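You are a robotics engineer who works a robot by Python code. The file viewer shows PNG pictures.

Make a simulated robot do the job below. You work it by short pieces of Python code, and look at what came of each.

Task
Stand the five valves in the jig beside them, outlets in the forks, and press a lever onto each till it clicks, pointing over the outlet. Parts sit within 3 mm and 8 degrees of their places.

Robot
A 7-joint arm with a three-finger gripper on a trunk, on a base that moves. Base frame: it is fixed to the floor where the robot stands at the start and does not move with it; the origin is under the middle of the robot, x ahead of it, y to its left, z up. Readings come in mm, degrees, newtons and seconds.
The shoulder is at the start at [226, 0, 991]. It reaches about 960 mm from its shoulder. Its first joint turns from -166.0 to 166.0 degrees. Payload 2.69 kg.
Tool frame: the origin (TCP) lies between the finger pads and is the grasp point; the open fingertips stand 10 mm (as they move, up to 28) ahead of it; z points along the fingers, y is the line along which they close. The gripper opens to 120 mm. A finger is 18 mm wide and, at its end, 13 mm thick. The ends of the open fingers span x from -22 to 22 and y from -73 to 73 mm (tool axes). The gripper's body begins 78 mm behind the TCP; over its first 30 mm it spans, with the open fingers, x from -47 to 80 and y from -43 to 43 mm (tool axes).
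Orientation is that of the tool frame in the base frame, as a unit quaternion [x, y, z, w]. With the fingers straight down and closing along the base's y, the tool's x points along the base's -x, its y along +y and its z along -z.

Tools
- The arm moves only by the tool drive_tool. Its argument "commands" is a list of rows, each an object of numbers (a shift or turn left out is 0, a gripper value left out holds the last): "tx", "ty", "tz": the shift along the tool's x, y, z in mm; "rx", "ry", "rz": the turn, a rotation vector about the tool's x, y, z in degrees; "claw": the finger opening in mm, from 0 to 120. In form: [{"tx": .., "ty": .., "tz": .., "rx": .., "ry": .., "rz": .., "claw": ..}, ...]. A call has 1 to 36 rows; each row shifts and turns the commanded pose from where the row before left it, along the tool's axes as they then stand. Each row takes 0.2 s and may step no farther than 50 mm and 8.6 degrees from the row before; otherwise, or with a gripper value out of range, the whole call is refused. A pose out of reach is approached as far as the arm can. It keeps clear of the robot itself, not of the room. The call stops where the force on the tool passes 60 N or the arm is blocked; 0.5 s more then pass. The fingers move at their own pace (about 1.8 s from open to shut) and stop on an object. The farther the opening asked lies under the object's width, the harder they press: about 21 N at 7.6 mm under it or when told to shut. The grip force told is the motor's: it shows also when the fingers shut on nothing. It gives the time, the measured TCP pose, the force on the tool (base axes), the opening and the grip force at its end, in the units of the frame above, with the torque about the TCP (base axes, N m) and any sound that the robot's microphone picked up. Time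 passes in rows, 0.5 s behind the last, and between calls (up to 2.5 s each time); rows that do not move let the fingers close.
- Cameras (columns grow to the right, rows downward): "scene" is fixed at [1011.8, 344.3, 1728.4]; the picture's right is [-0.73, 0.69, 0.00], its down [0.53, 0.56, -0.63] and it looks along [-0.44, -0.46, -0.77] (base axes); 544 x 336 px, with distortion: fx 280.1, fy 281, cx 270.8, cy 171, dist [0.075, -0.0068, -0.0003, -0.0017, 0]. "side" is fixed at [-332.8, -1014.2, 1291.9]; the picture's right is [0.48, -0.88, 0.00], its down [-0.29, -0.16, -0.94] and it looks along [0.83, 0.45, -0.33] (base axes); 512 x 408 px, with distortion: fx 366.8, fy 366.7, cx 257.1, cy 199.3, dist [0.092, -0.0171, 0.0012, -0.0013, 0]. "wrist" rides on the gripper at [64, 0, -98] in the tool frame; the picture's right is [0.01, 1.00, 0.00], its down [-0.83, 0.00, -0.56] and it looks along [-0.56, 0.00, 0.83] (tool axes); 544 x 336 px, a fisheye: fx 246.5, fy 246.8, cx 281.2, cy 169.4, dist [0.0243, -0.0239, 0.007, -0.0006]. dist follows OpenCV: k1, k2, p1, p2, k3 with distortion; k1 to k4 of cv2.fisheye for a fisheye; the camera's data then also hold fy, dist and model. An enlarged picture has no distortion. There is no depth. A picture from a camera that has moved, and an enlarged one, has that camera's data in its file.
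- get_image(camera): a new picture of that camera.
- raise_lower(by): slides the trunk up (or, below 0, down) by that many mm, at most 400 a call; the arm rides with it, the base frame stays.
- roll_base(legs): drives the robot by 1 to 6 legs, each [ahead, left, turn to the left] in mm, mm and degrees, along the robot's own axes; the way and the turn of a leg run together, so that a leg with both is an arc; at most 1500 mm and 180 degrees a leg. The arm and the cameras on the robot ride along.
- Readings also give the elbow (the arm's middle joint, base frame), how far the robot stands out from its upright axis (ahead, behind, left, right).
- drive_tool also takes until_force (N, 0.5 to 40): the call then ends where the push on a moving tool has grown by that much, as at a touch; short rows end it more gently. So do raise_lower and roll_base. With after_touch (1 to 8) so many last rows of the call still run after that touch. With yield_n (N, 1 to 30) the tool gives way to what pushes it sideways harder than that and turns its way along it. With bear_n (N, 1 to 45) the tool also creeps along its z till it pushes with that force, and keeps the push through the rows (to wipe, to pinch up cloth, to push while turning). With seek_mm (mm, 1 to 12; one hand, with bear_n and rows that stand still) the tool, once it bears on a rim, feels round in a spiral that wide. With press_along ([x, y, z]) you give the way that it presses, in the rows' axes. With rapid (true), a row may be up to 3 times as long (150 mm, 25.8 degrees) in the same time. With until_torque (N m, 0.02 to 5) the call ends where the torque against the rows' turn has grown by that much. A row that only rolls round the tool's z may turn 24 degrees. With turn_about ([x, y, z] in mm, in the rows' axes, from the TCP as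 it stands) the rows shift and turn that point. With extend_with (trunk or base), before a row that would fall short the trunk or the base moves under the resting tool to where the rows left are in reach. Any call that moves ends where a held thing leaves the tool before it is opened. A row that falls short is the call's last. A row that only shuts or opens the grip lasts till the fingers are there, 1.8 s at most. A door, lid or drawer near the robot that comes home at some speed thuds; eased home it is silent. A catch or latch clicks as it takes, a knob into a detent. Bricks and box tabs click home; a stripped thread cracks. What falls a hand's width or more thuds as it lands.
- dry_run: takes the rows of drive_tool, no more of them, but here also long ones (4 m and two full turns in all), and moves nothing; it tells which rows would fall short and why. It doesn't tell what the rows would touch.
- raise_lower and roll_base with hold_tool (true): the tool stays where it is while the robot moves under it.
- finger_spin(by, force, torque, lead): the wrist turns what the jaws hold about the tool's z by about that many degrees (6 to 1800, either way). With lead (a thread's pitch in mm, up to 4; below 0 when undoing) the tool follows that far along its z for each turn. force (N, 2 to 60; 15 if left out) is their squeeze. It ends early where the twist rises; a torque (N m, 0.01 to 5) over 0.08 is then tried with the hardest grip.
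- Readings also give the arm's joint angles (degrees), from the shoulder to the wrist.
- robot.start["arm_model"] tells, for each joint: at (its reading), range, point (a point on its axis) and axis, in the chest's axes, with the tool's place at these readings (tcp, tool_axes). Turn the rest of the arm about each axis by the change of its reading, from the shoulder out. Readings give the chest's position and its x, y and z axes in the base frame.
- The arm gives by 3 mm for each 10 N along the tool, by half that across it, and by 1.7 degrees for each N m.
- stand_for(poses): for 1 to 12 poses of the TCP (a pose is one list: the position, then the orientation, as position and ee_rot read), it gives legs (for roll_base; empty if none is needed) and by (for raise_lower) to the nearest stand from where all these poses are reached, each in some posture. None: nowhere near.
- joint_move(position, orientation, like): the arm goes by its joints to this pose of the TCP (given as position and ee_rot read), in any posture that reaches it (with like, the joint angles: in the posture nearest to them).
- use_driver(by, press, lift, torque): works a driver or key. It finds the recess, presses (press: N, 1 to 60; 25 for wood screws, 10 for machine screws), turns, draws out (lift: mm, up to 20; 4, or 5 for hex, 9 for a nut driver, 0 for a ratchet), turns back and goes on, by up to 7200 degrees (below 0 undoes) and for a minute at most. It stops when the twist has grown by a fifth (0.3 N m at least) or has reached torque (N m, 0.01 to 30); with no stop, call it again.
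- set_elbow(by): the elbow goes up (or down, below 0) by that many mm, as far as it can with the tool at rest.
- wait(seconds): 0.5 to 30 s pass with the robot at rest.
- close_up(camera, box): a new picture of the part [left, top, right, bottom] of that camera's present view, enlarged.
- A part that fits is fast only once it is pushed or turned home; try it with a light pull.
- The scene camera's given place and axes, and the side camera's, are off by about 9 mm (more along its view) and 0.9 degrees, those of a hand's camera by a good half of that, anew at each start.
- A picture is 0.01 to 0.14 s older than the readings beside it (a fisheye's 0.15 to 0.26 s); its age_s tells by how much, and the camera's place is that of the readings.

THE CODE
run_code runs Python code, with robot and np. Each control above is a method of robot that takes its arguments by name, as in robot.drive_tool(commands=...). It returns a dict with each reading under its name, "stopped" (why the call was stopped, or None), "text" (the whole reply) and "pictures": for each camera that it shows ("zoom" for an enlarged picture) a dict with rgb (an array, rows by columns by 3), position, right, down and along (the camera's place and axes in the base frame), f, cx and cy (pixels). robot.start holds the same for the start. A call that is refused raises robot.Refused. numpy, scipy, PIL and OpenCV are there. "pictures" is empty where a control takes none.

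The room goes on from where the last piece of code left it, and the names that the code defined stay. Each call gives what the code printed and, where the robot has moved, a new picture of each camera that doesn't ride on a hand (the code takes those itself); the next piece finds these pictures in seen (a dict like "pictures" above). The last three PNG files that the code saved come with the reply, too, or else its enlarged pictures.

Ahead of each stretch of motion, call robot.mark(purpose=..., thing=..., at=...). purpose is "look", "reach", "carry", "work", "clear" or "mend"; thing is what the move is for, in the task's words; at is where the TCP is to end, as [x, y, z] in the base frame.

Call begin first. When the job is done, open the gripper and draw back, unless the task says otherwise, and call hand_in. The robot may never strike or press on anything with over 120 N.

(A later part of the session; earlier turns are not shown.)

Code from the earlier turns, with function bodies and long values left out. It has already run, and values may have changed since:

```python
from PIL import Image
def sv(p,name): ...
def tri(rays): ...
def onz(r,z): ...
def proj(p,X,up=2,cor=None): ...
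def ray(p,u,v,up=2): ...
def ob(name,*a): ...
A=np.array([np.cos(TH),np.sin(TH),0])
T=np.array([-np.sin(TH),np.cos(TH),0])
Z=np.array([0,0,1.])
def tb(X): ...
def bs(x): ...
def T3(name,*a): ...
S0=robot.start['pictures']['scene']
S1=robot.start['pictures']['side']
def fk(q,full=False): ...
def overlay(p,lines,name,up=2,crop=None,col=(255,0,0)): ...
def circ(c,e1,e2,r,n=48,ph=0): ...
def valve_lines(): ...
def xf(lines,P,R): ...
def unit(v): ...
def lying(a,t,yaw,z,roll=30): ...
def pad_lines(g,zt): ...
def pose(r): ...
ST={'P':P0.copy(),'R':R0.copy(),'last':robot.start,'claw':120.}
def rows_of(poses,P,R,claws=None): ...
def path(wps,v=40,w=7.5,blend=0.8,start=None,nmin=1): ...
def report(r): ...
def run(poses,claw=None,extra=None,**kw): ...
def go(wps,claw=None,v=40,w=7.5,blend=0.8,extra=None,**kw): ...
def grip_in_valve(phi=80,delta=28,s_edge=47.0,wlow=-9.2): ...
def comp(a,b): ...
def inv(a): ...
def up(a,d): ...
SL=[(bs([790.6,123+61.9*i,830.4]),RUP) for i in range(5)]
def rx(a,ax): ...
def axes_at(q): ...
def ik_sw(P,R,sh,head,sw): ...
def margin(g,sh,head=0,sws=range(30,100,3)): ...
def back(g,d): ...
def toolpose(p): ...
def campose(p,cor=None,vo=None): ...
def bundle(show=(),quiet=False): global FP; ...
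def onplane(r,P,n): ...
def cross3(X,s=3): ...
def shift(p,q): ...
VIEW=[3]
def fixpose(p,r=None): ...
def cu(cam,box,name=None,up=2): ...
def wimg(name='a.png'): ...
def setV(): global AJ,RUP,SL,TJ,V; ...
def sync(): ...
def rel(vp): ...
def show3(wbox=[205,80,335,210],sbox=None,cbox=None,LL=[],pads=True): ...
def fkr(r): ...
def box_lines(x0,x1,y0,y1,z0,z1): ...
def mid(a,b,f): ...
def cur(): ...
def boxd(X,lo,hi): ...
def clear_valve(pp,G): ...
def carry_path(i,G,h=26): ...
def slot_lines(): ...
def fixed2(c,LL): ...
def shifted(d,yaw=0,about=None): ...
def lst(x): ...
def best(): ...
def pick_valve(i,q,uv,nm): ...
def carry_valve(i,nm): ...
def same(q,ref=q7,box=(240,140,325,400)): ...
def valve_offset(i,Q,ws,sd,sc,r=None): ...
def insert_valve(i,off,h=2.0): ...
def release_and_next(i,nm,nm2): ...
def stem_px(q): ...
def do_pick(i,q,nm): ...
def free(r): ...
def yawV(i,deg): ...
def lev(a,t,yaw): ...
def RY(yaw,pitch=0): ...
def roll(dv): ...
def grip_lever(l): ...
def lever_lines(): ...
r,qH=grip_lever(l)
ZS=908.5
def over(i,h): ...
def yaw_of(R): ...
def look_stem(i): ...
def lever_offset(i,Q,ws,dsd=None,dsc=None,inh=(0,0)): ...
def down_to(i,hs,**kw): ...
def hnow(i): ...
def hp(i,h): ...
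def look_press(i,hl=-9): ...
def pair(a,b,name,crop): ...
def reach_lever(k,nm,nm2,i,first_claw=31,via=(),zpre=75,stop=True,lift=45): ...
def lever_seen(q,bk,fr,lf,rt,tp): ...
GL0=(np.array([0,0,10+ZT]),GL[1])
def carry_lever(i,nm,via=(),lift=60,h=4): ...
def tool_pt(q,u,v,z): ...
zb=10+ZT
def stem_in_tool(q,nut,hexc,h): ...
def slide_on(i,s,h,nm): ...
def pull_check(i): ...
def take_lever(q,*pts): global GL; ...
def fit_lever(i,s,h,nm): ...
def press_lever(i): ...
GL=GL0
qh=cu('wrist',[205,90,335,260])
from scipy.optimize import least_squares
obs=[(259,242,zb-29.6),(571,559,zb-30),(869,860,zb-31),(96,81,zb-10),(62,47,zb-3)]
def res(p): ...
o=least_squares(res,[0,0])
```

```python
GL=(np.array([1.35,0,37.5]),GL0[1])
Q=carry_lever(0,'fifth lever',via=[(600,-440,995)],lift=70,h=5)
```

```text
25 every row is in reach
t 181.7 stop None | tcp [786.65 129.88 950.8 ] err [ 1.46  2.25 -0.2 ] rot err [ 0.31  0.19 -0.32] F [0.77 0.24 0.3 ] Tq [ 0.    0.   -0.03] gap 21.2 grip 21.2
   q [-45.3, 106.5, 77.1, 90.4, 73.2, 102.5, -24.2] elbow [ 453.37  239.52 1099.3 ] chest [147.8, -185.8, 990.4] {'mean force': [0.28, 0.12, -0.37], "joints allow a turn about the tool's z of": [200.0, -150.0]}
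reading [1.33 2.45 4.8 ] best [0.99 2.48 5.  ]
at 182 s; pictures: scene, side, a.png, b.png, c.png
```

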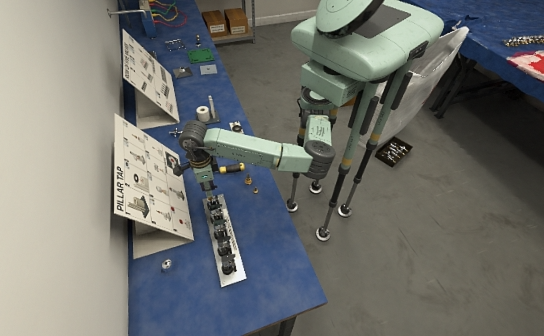

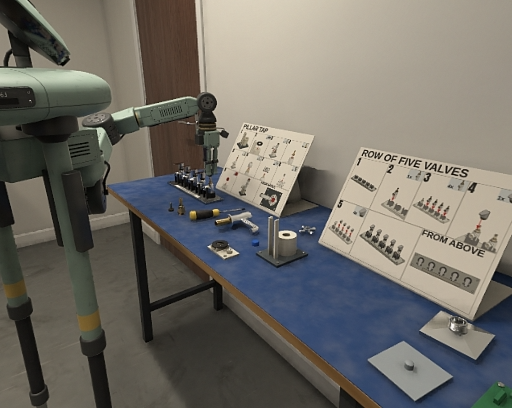

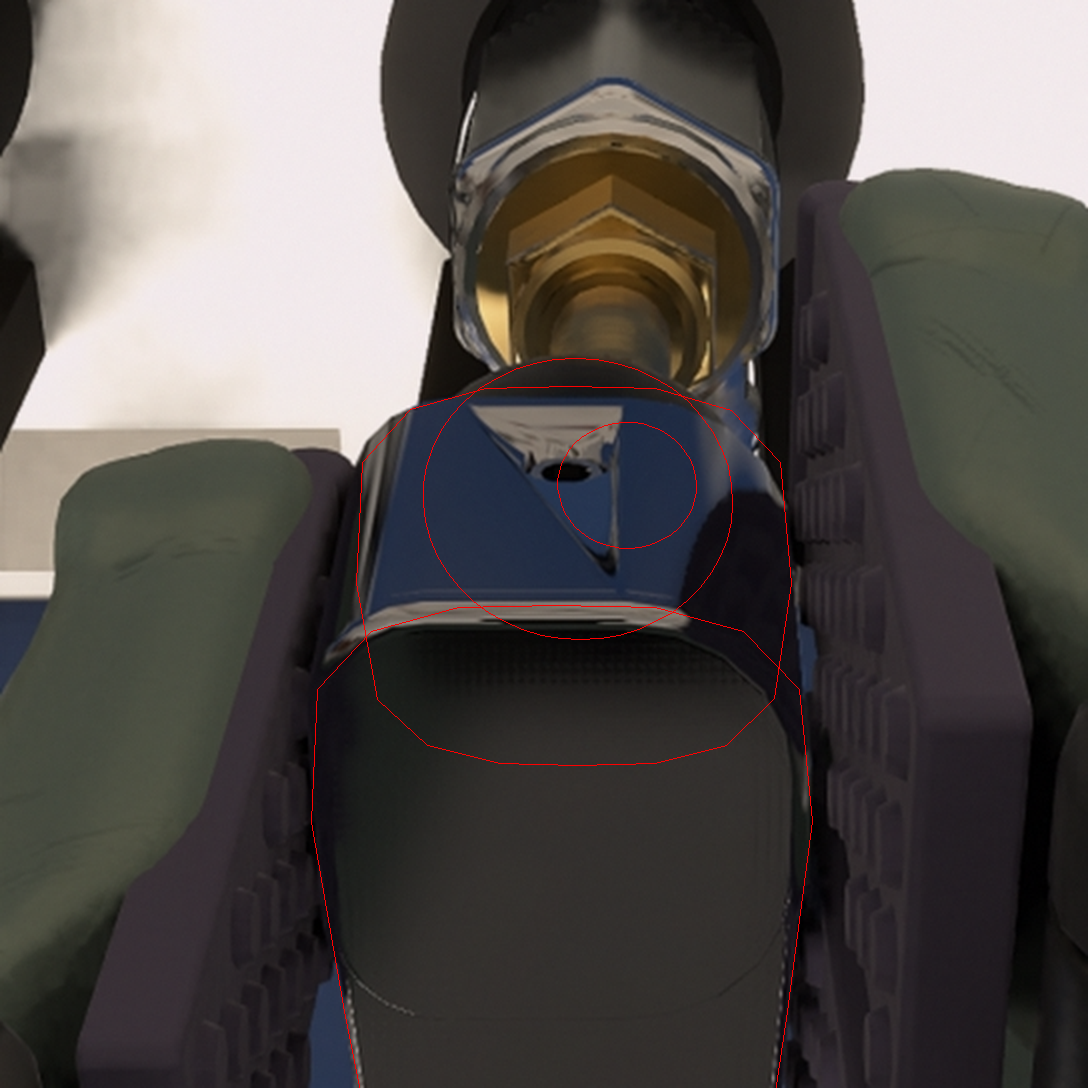

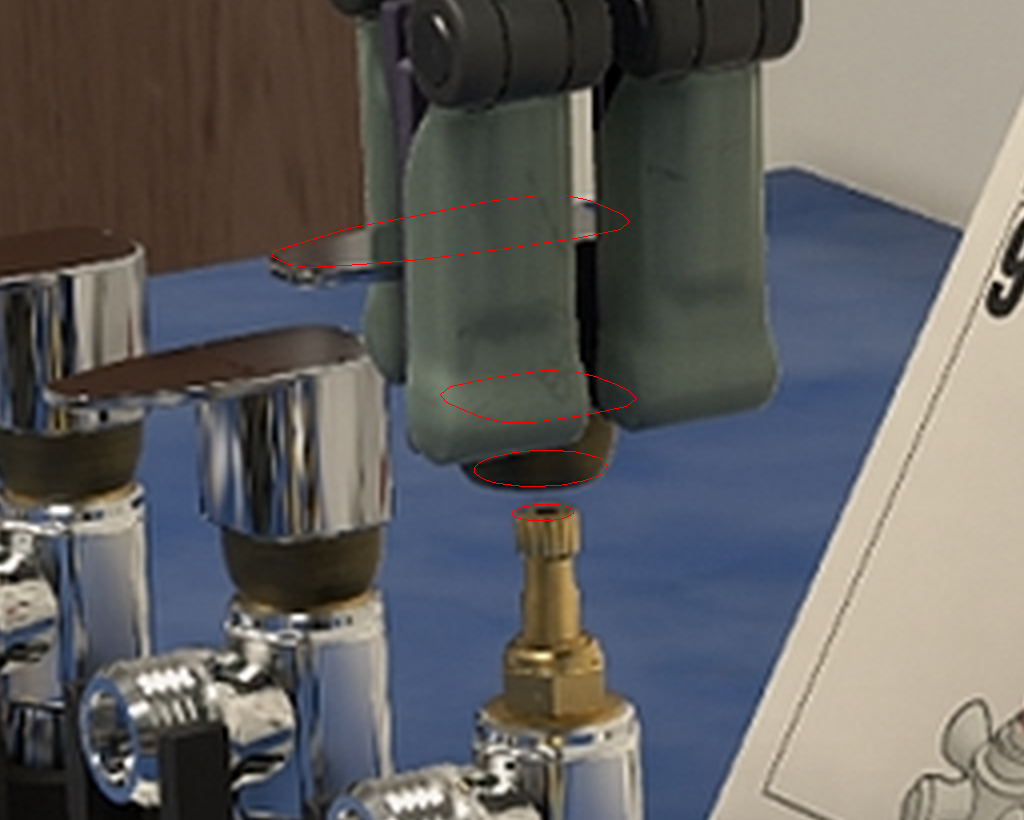

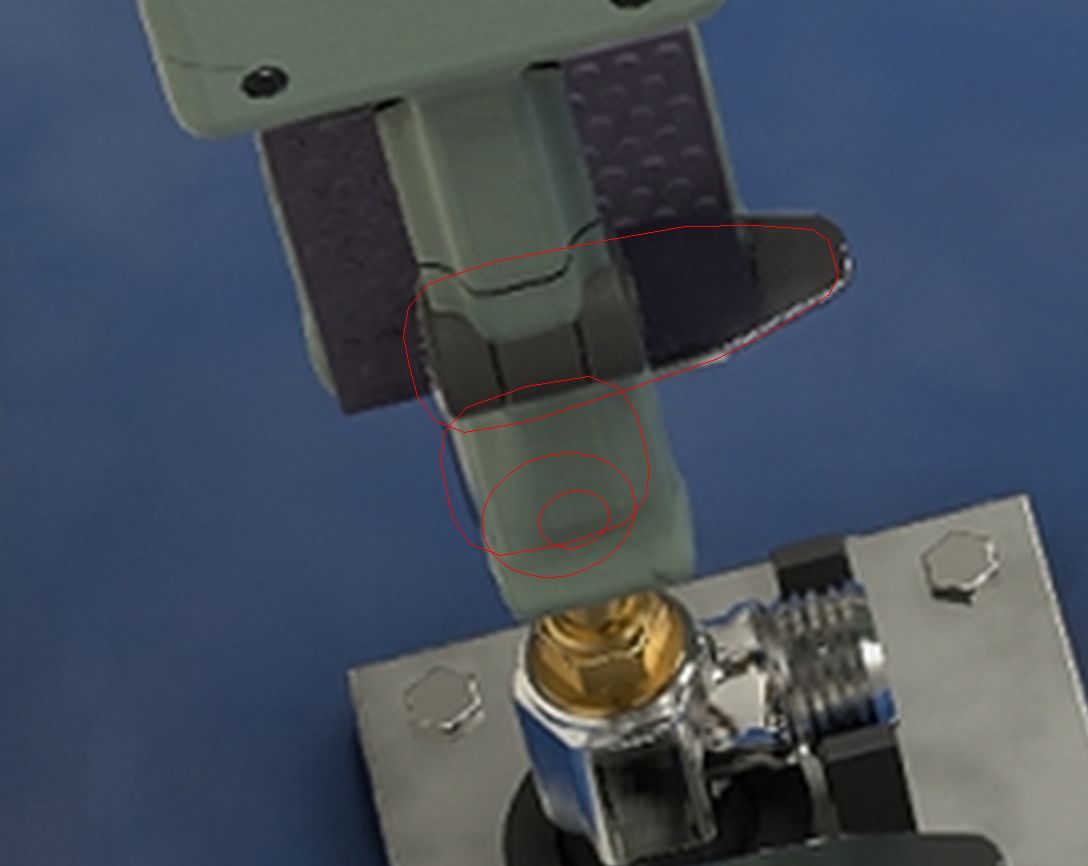

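```python
s=stem_in_tool(Q[0],(612,206),(613,77),4.2); e=inv(GL)[0]-s; print(s,e)
```

```text
[ 2.06  1.52 42.  ] [ 2.26  1.52 42.  ]
[ 2.13  1.52 42.  ] [-0.78 -1.52 -4.5 ]
at 182 s; pictures: none, as the robot has not moved
```

```python
robot.mark(purpose='work',thing='fifth lever',at=lst(over(0,-26)[0]))
ST['P']=over(0,5)[0]+ST['R']@np.r_[-0.65,-1.45,0]
r=down_to(0,[3.5,0,-3.5,-5.5,-6],until_force=6,extra=[{'tx':0}]); VIEW[0]+=1
Q=look_stem(0)
```

```text
t 183.1 stop None | tcp [787.3  129.19 940.7 ] err [2.1  1.56 0.7 ] rot err [ 0.31  0.19 -0.45] F [ 0.76  0.02 -0.6 ] Tq [ 0.01  0.   -0.02] gap 21.2 grip 21.0
   q [-45.2, 105.8, 77.8, 91.1, 73.9, 101.7, -24.5] elbow [ 453.15  243.6  1093.8 ] chest [147.8, -185.8, 990.4] {"joints allow a turn about the tool's z of": [190.0, -150.0]}
reading [ 1.98  1.75 -5.3 ] best [ 2.08  1.36 -5.01]
at 183 s; pictures: scene, side, a.png, b.png, c.png
```

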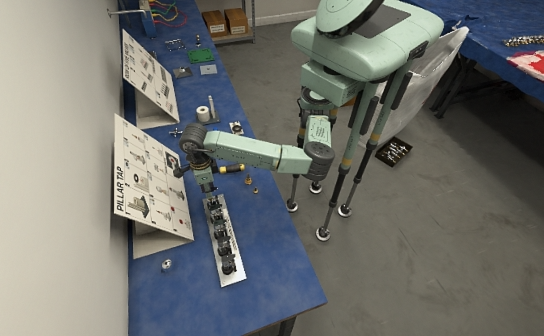

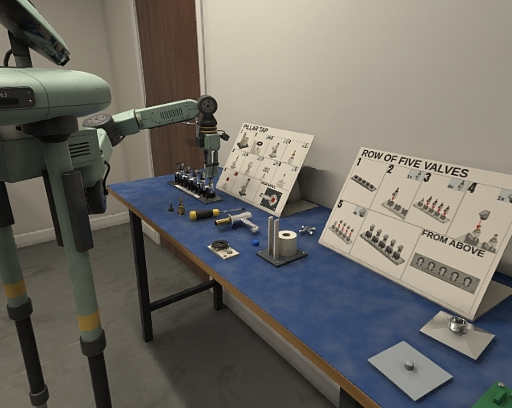

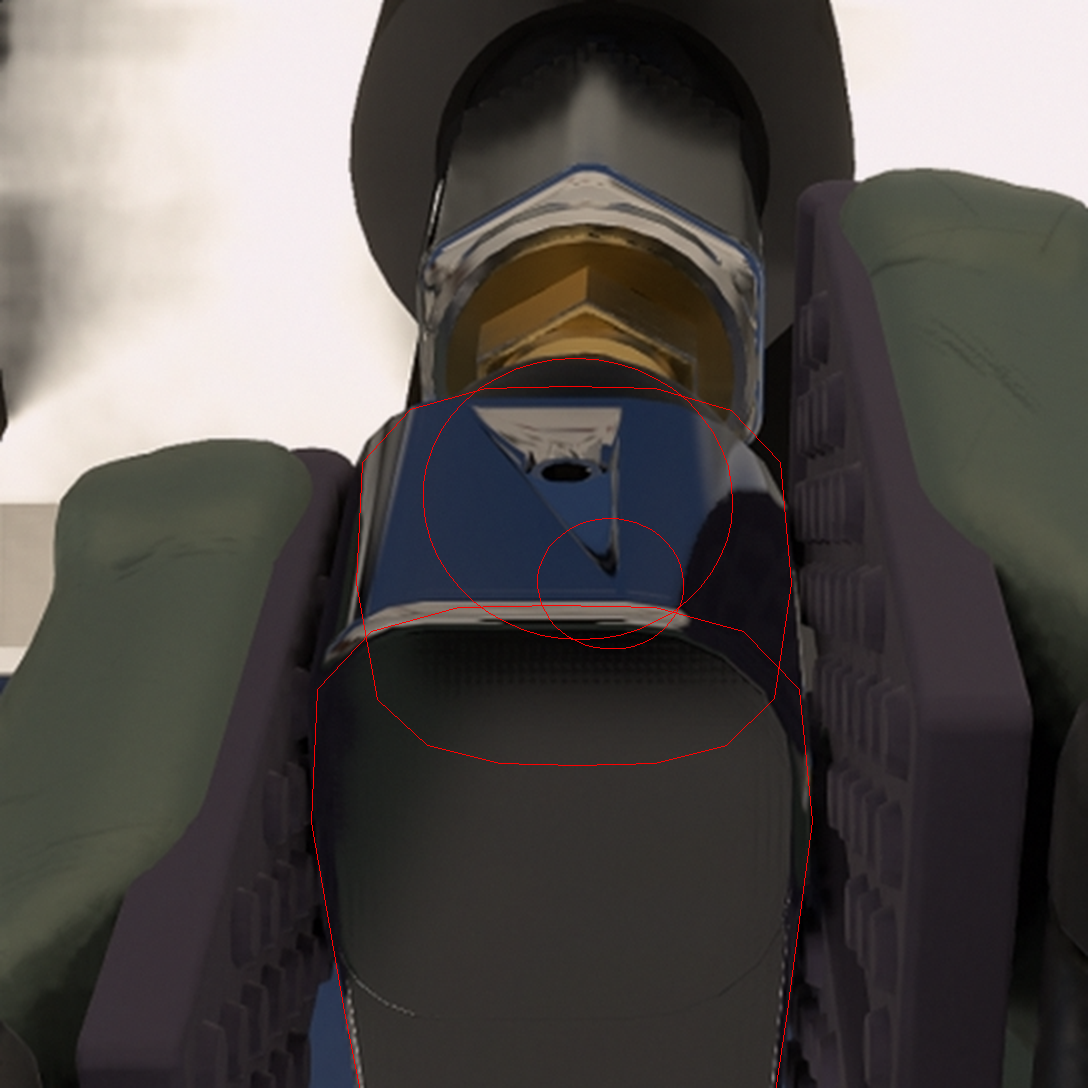

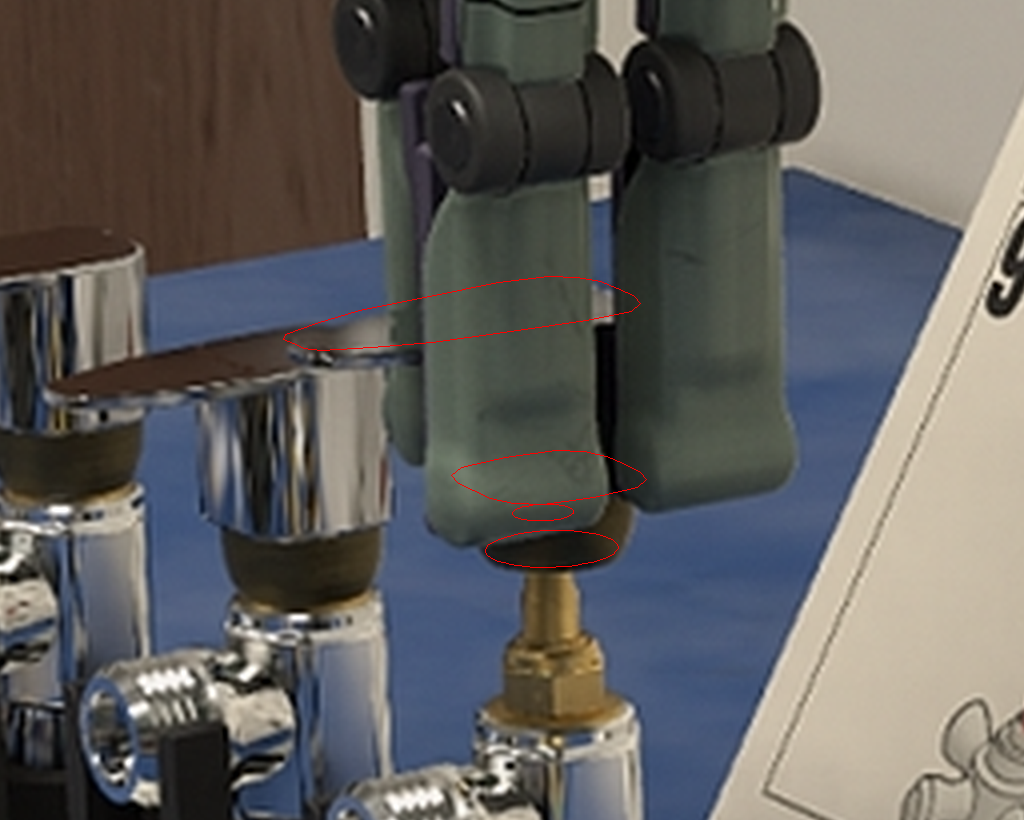

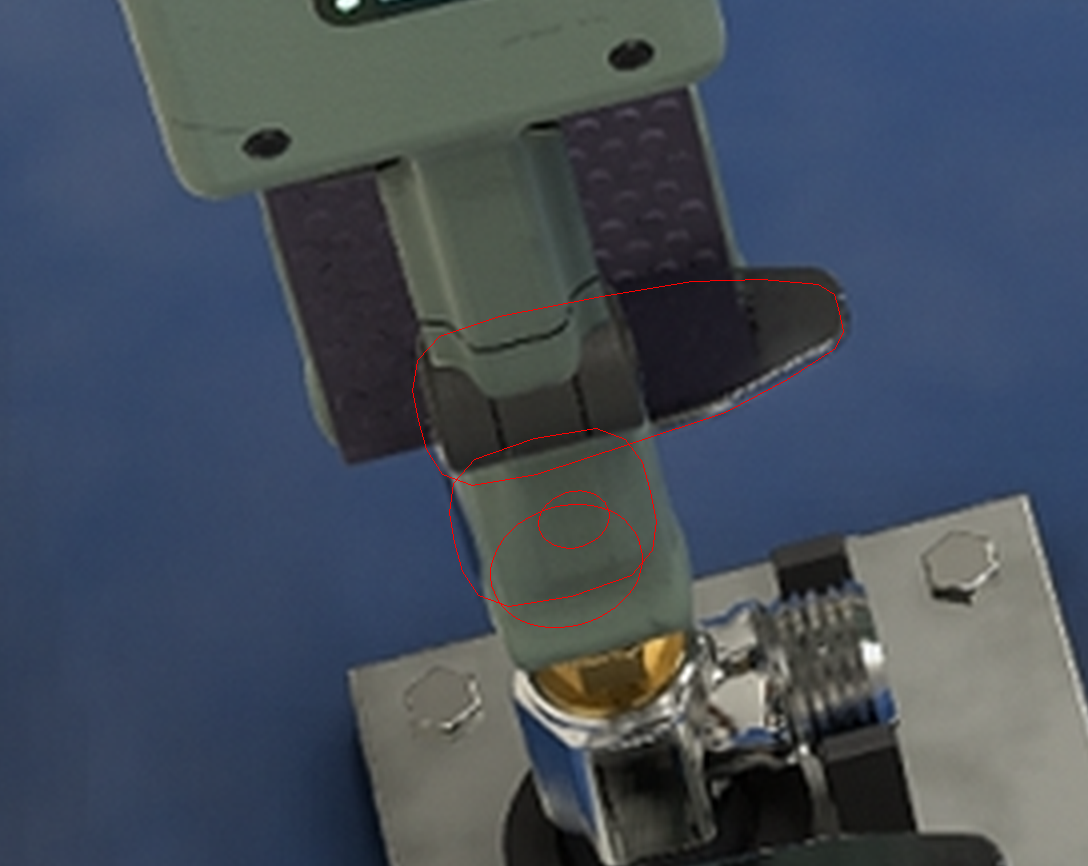

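```python
s=stem_in_tool(Q[0],(587,305),(589,163),-5.8); e=inv(GL)[0]-s; print(s,e)
```

```text
[ 0.13  0.27 32.  ] [ 0.59  0.28 32.  ]
[ 0.28  0.27 32.  ] [ 1.07 -0.27  5.5 ]
at 183 s; pictures: none, as the robot has not moved
```

```python
ST['P']=over(0,-6)[0]+ST['R']@np.r_[1.0,-0.2,0]
r=down_to(0,[-6.4,-7.4,-9,-12,-15,-19,-22],until_force=6)
hnow(0)
if not r['stopped']: print(press_lever(0))
else: Q=look_stem(0)
```

```text
t 185.1 stop None | tcp [784.16 126.66 923.4 ] err [-1.03 -0.97 -0.6 ] rot err [0.09 0.14 0.02] F [-0.27  0.1   0.5 ] Tq [ 0.01 -0.04  0.01] gap 21.2 grip 20.5
   q [-45.8, 104.5, 78.9, 92.7, 74.7, 100.2, -25.5] elbow [ 451.36  246.08 1086.5 ] chest [147.7, -185.8, 990.5] {"joints allow a turn about the tool's z of": [200.0, -150.0]}
lever offset [ -0.22  -0.4  -22.42]
t 186.5 stop None | tcp [785.18 127.56 919.1 ] err [-0.01 -0.07  6.6 ] rot err [0.22 0.05 0.02] F [ 1.33  0.94 13.9 ] Tq [ 0.03 -0.03  0.01] gap 20.5 grip 20.3
   q [-45.9, 104.2, 79.2, 93.2, 75.2, 99.7, -25.6] elbow [ 451.04  247.03 1084.3 ] chest [146.1, -185.9, 991.0] {"joints allow a turn about the tool's z of": [200.0, -150.0], 'heard': 'snap'}
lever offset [ -0.04  -0.3  -26.24]
t 187.2 stop None | tcp [785.59 127.64 922.2 ] err [ 0.39  0.01 -1.8 ] rot err [0.2  0.16 0.02] F [ 0.3   1.02 -1.3 ] Tq [ 0.04  0.01 -0.03] gap 21.2 grip 21.3
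   q [-45.8, 104.7, 78.9, 92.7, 74.7, 100.2, -25.4] elbow [ 453.36  246.99 1087.  ] chest [147.3, -186.6, 990.4] {"joints allow a turn about the tool's z of": [200.0, -150.0]}
outlet moved [-1 -5] 0.9053881764411926
t 187.9 stop None | tcp [785.79 126.96 919.8 ] err [ 0.59 -0.67  0.1 ] rot err [0.2  0.16 0.02] F [ 0.33  0.48 -0.2 ] Tq [ 0.04 -0.05  0.02] gap 21.2 grip 20.5
   q [-45.9, 104.4, 79.2, 93.0, 74.9, 99.9, -25.5] elbow [ 454.93  245.73 1089.4 ] chest [147.3, -186.5, 990.6] {"joints allow a turn about the tool's z of": [200.0, -150.0]}
True
at 188 s; pictures: scene, side, b.png, c.png, d.png
```

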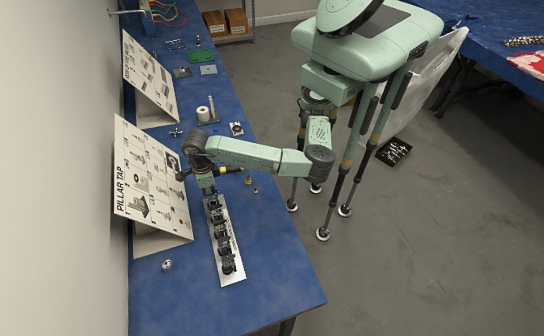

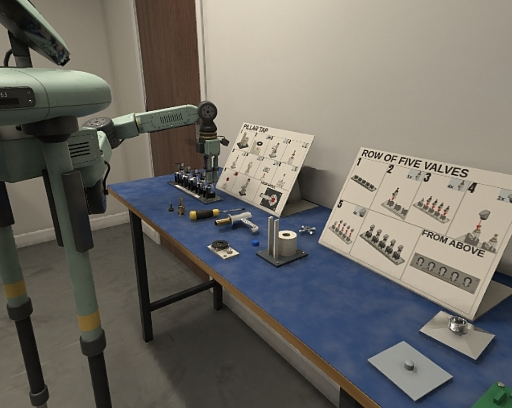

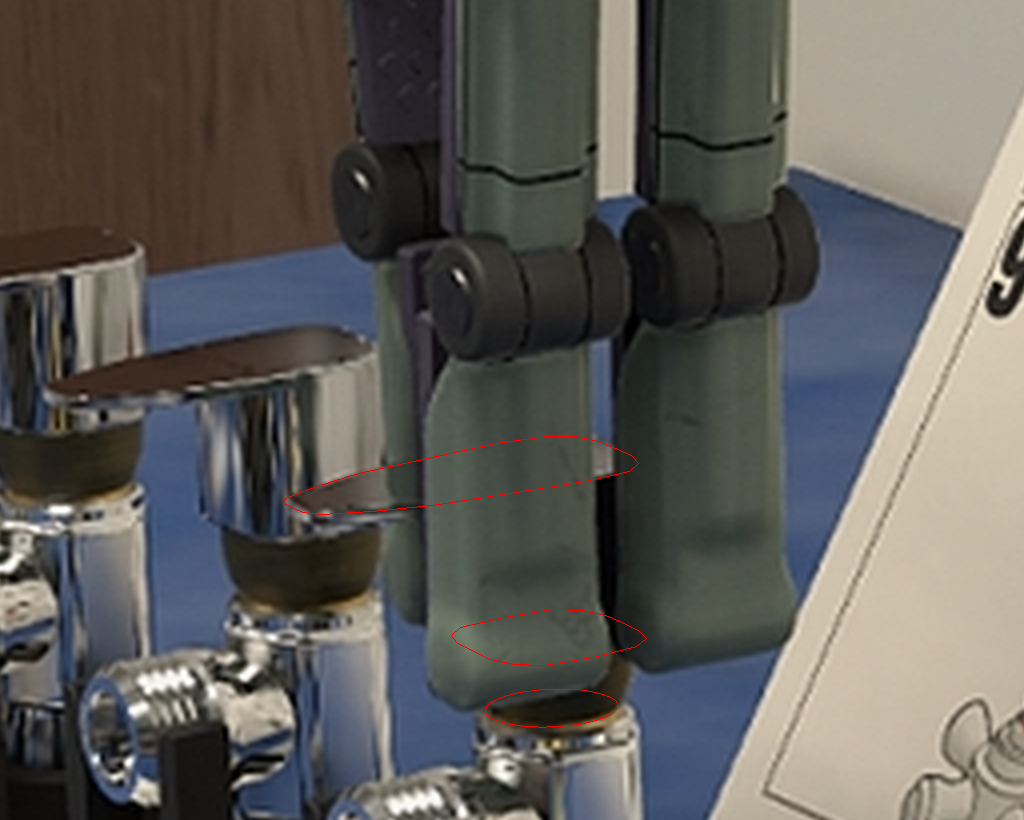

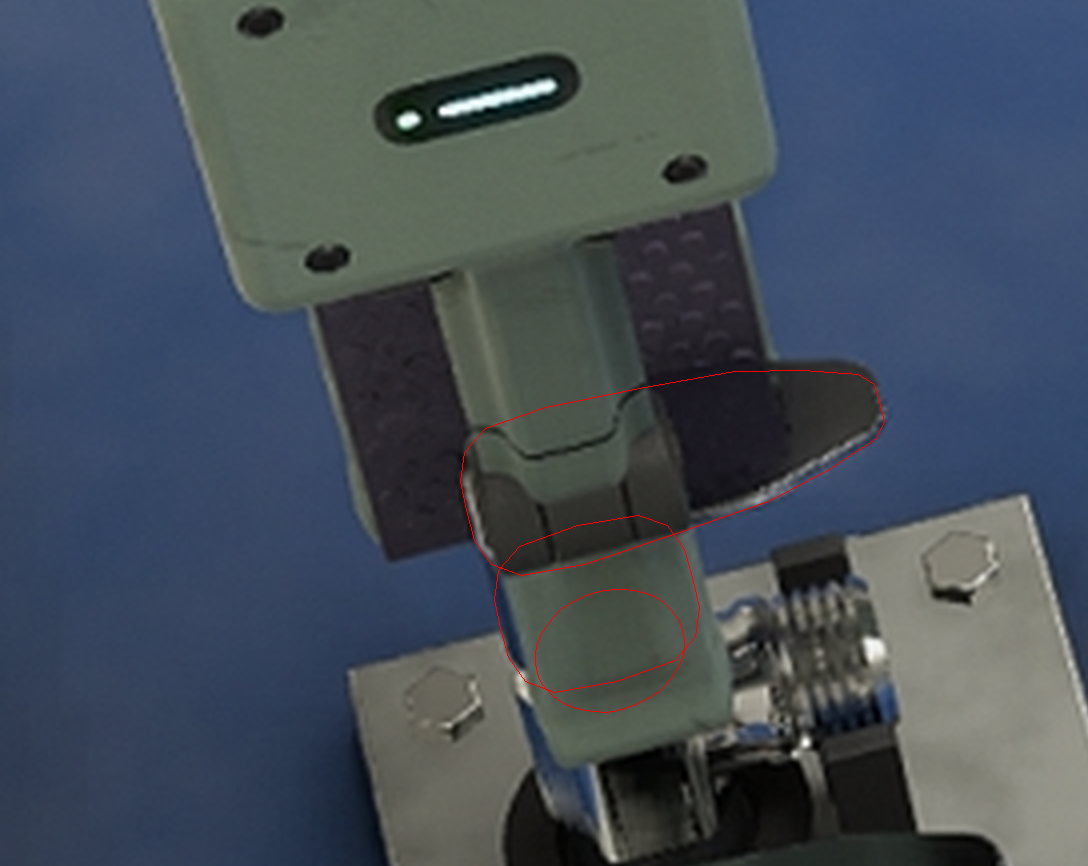

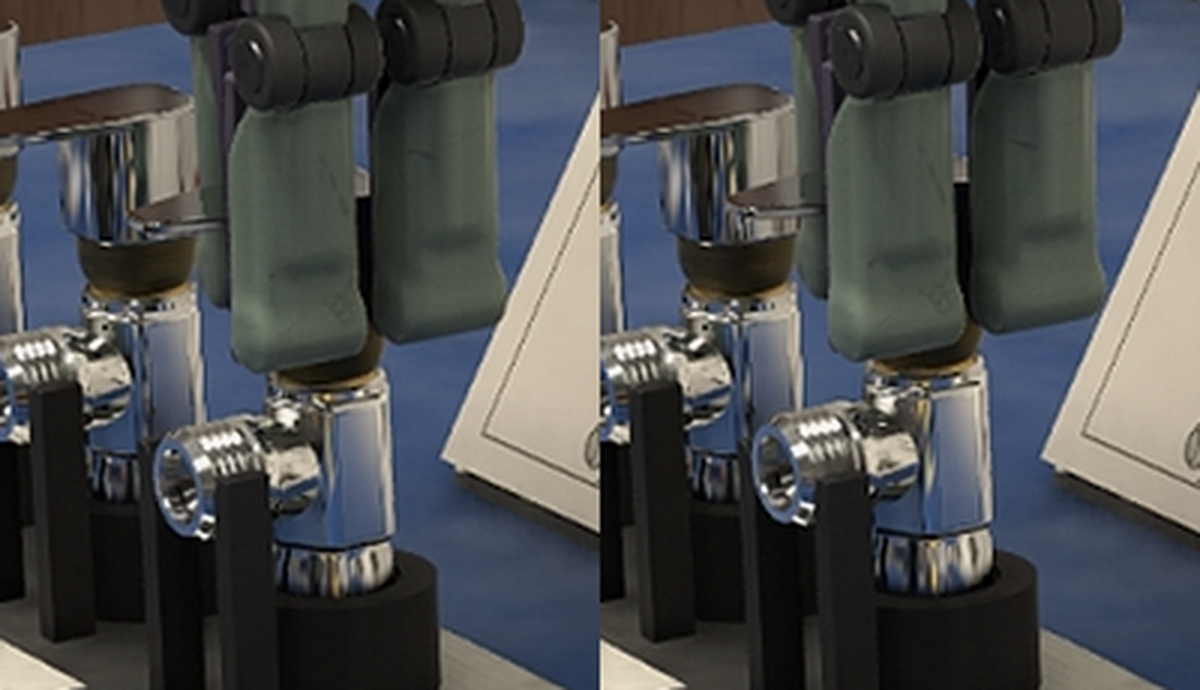

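```python
a=cur(); end=(a[0]+130*Z-60*A-30*T,a[1])
robot.mark(purpose='clear',thing='fifth lever',at=lst(end[0]))
pp=path([up(a,50),end],v=[20,35],w=8.4,blend=0.7); print(len(pp),robot.dry_run(commands=rows_of(pp,*cur()))['text'],[round(float(p[0][2]-a[0][2])) for p in pp])
run([],extra=[{'claw':31}])
r=run(pp,claw=[31]*4+[80]*(len(pp)-4),extra=[{'tx':0}]); VIEW[0]+=1
LL=[]
for i in range(5):
    top=np.r_[SL[i][0][:2],ZS]; LL+=xf(lever_lines(),top-24.7*Z,SL[i][1])+xf(valve_lines(),*up(SL[i],0.6))[-3:-1]
c0=np.r_[SL[2][0][:2],ZS-40]
u,v=proj(S1,c0,1); b=cu('side',[u-36,v-28,u+36,v+30]); overlay(b,[],'a.png',3)
u,v=proj(S0,c0,1); c=cu('scene',[u-35,v-50,u+35,v+50]); overlay(c,LL,'b.png',3); overlay(c,[],'c.png',3)
```

```text
8 every row is in reach [5, 18, 37, 58, 81, 105, 123, 130]
t 188.4 stop None | tcp [785.15 127.88 918.8 ] err [-0.05  0.25 -0.9 ] rot err [0.2  0.16 0.02] F [ 0.51 -0.87  0.6 ] Tq [0.03 0.01 0.01] gap 31.3 grip 0.1
   q [-45.9, 104.3, 79.3, 93.1, 75.0, 99.8, -25.5] elbow [ 455.81  250.53 1085.4 ] chest [147.4, -186.6, 990.5] {'mean force': [0.2, -0.1, 0.3], "joints allow a turn about the tool's z of": [200.0, -150.0]}
t 190.4 stop None | tcp [ 725.09   97.37 1051.4 ] err [-0.1  -0.26  1.7 ] rot err [ 0.09  0.14 -0.09] F [-0.27  0.1   0.1 ] Tq [ 0.04 -0.04  0.  ] gap 79.6 grip 0.2
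   q [-49.8, 113.9, 66.2, 93.9, 62.9, 110.1, -29.8] elbow [ 419.67  236.99 1149.4 ] chest [146.6, -185.9, 989.1] {"joints allow a turn about the tool's z of": [200.0, -140.0]}
at 190 s; pictures: scene, side, a.png, b.png, c.png
```

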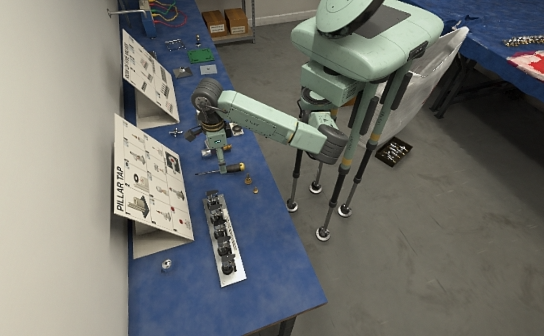

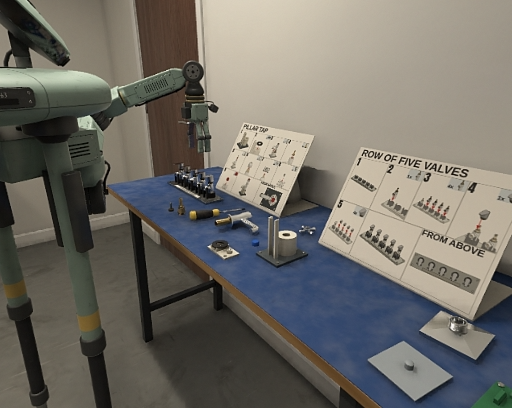

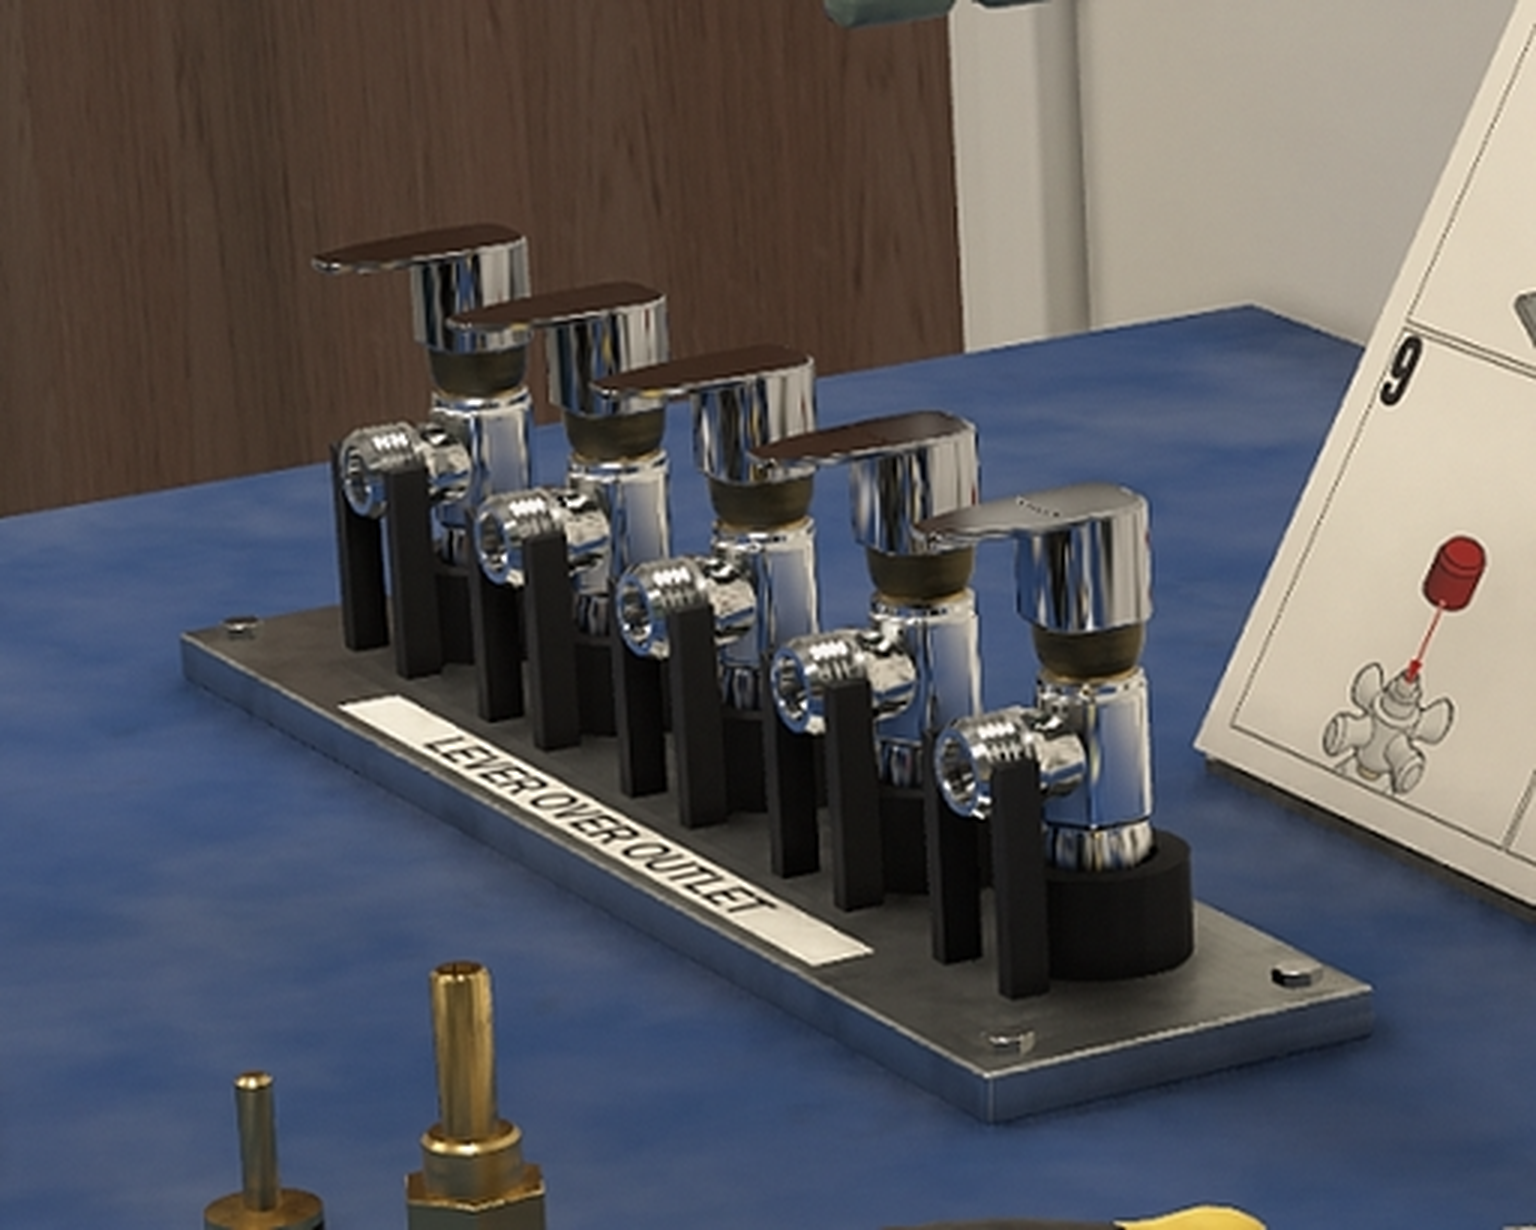

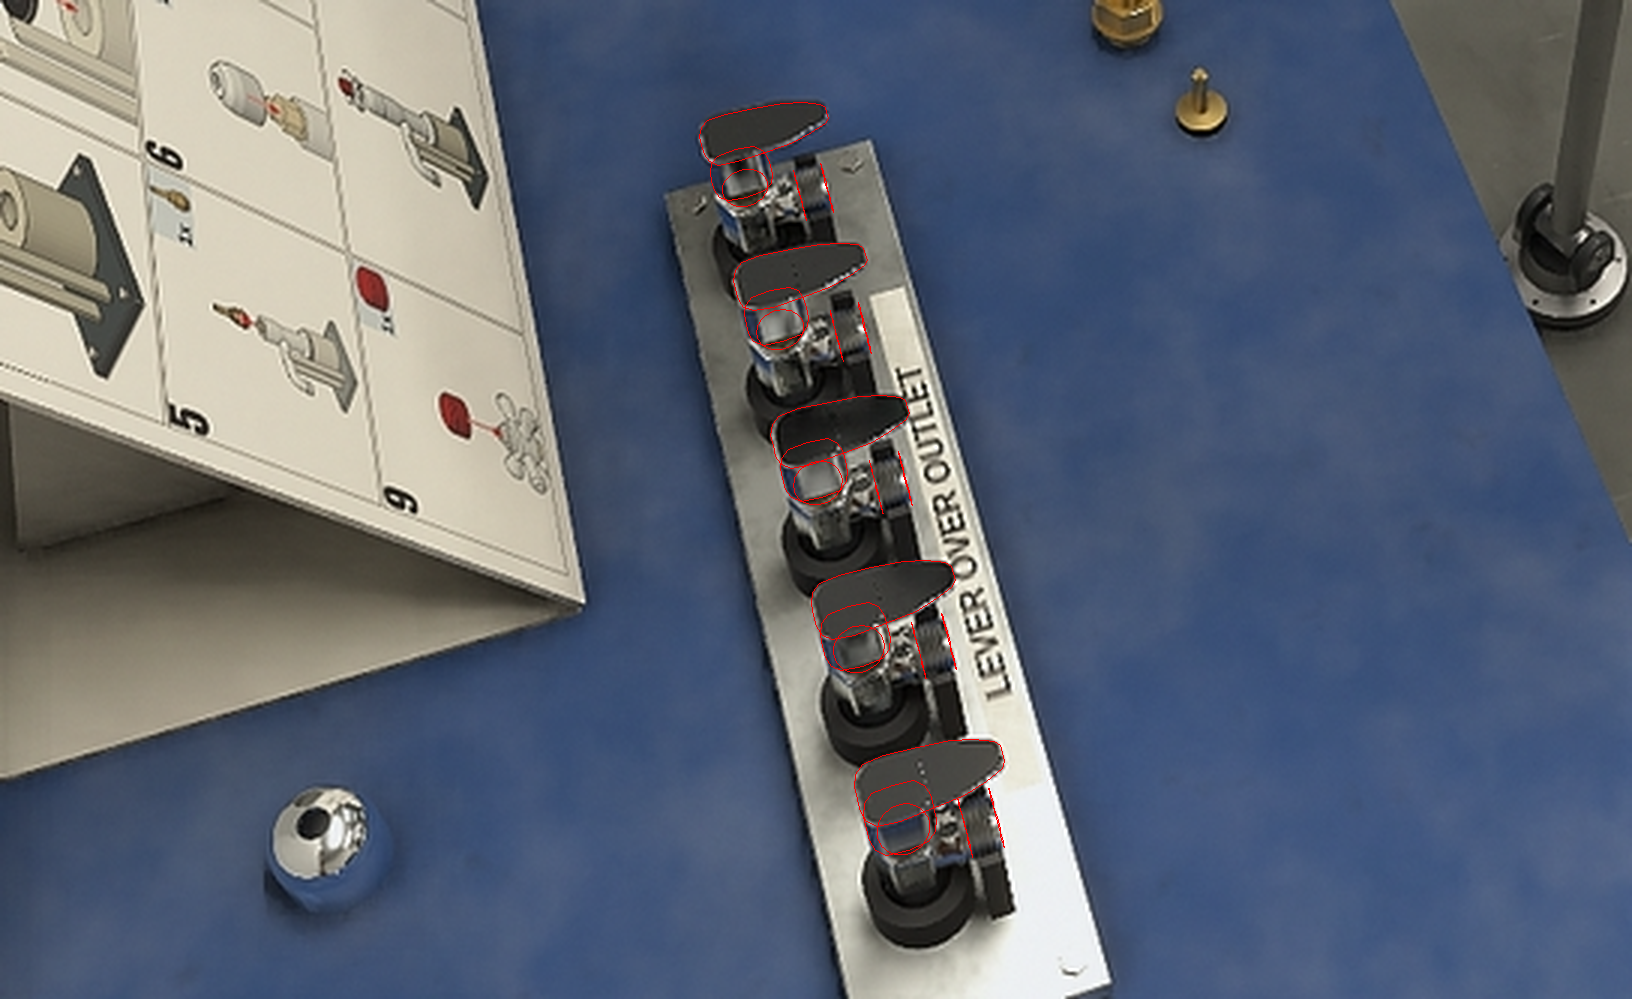

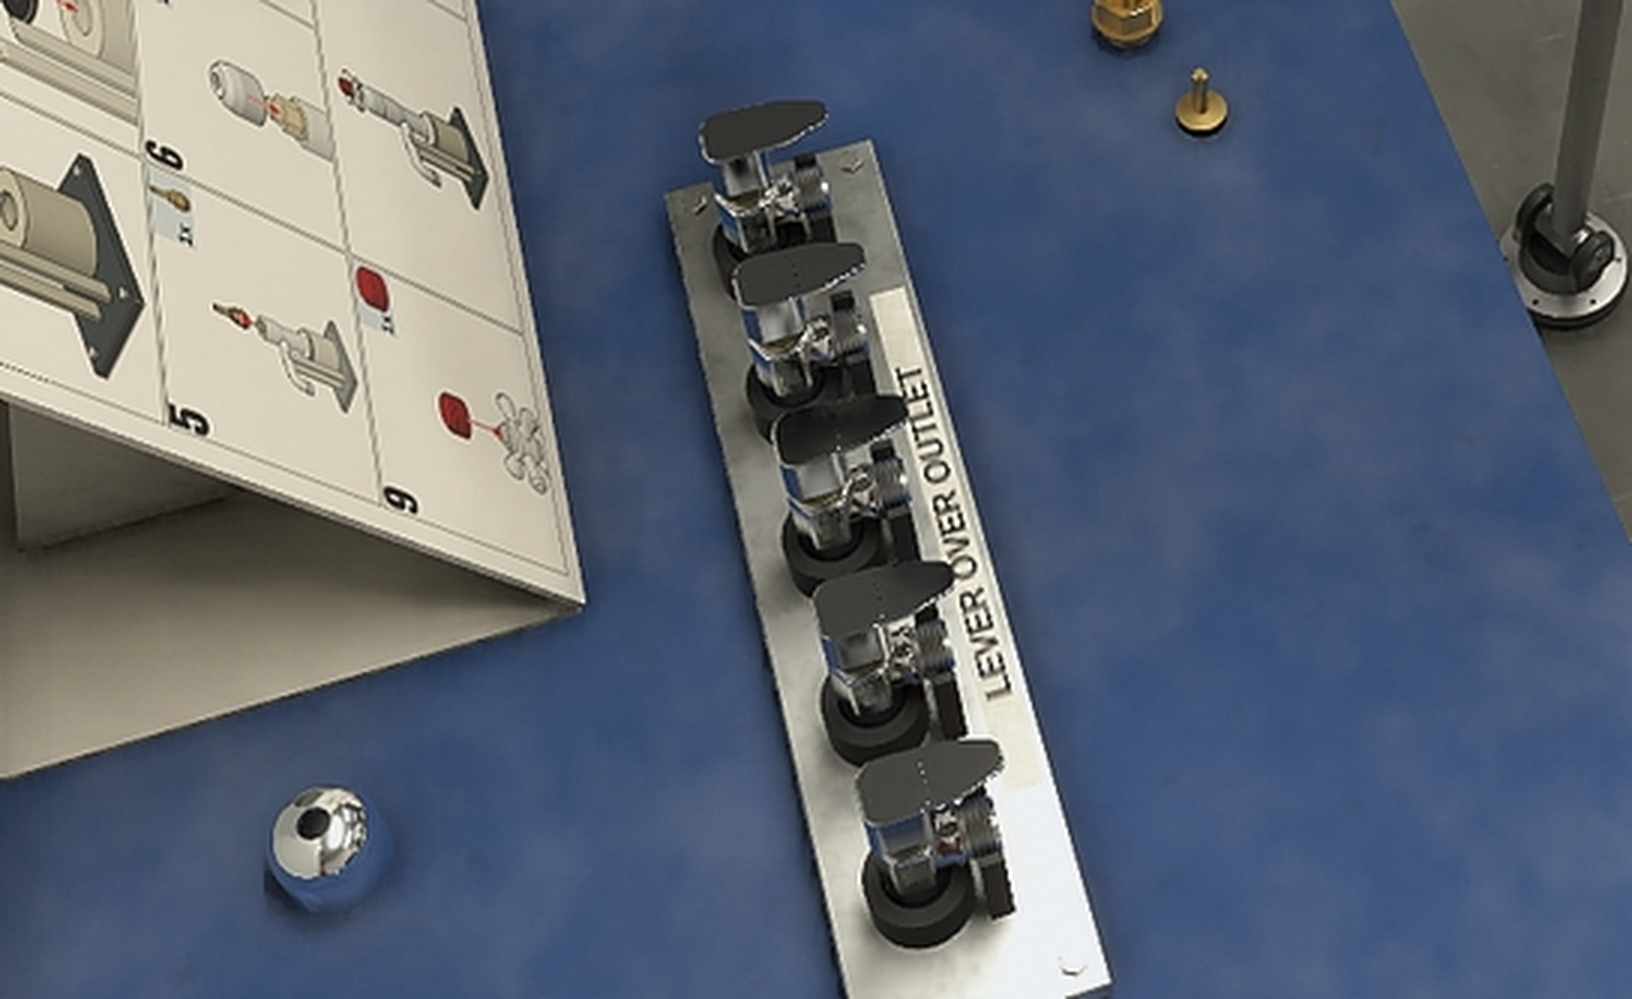

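```python
for cam,nm,crop in (('scene','a.png',(90,10,330,336)),('side','b.png',(100,110,512,408))):
    p0=robot.start['pictures'][cam]; p1=robot.get_image(camera=cam)['pictures'][cam]
    ims=[Image.fromarray(p['rgb']).crop(crop) for p in (p0,p1)]; w,h=ims[0].size
    im=Image.new('RGB',(2*w,h)); im.paste(ims[0],(0,0)); im.paste(ims[1],(w,0)); k=3 if cam=='scene' else 2; im.resize((2*w*k,h*k),Image.LANCZOS).save(nm)
overlay(b,LL,'c.png',3)
```

```text
at 190 s; pictures: a.png, b.png, c.png
```

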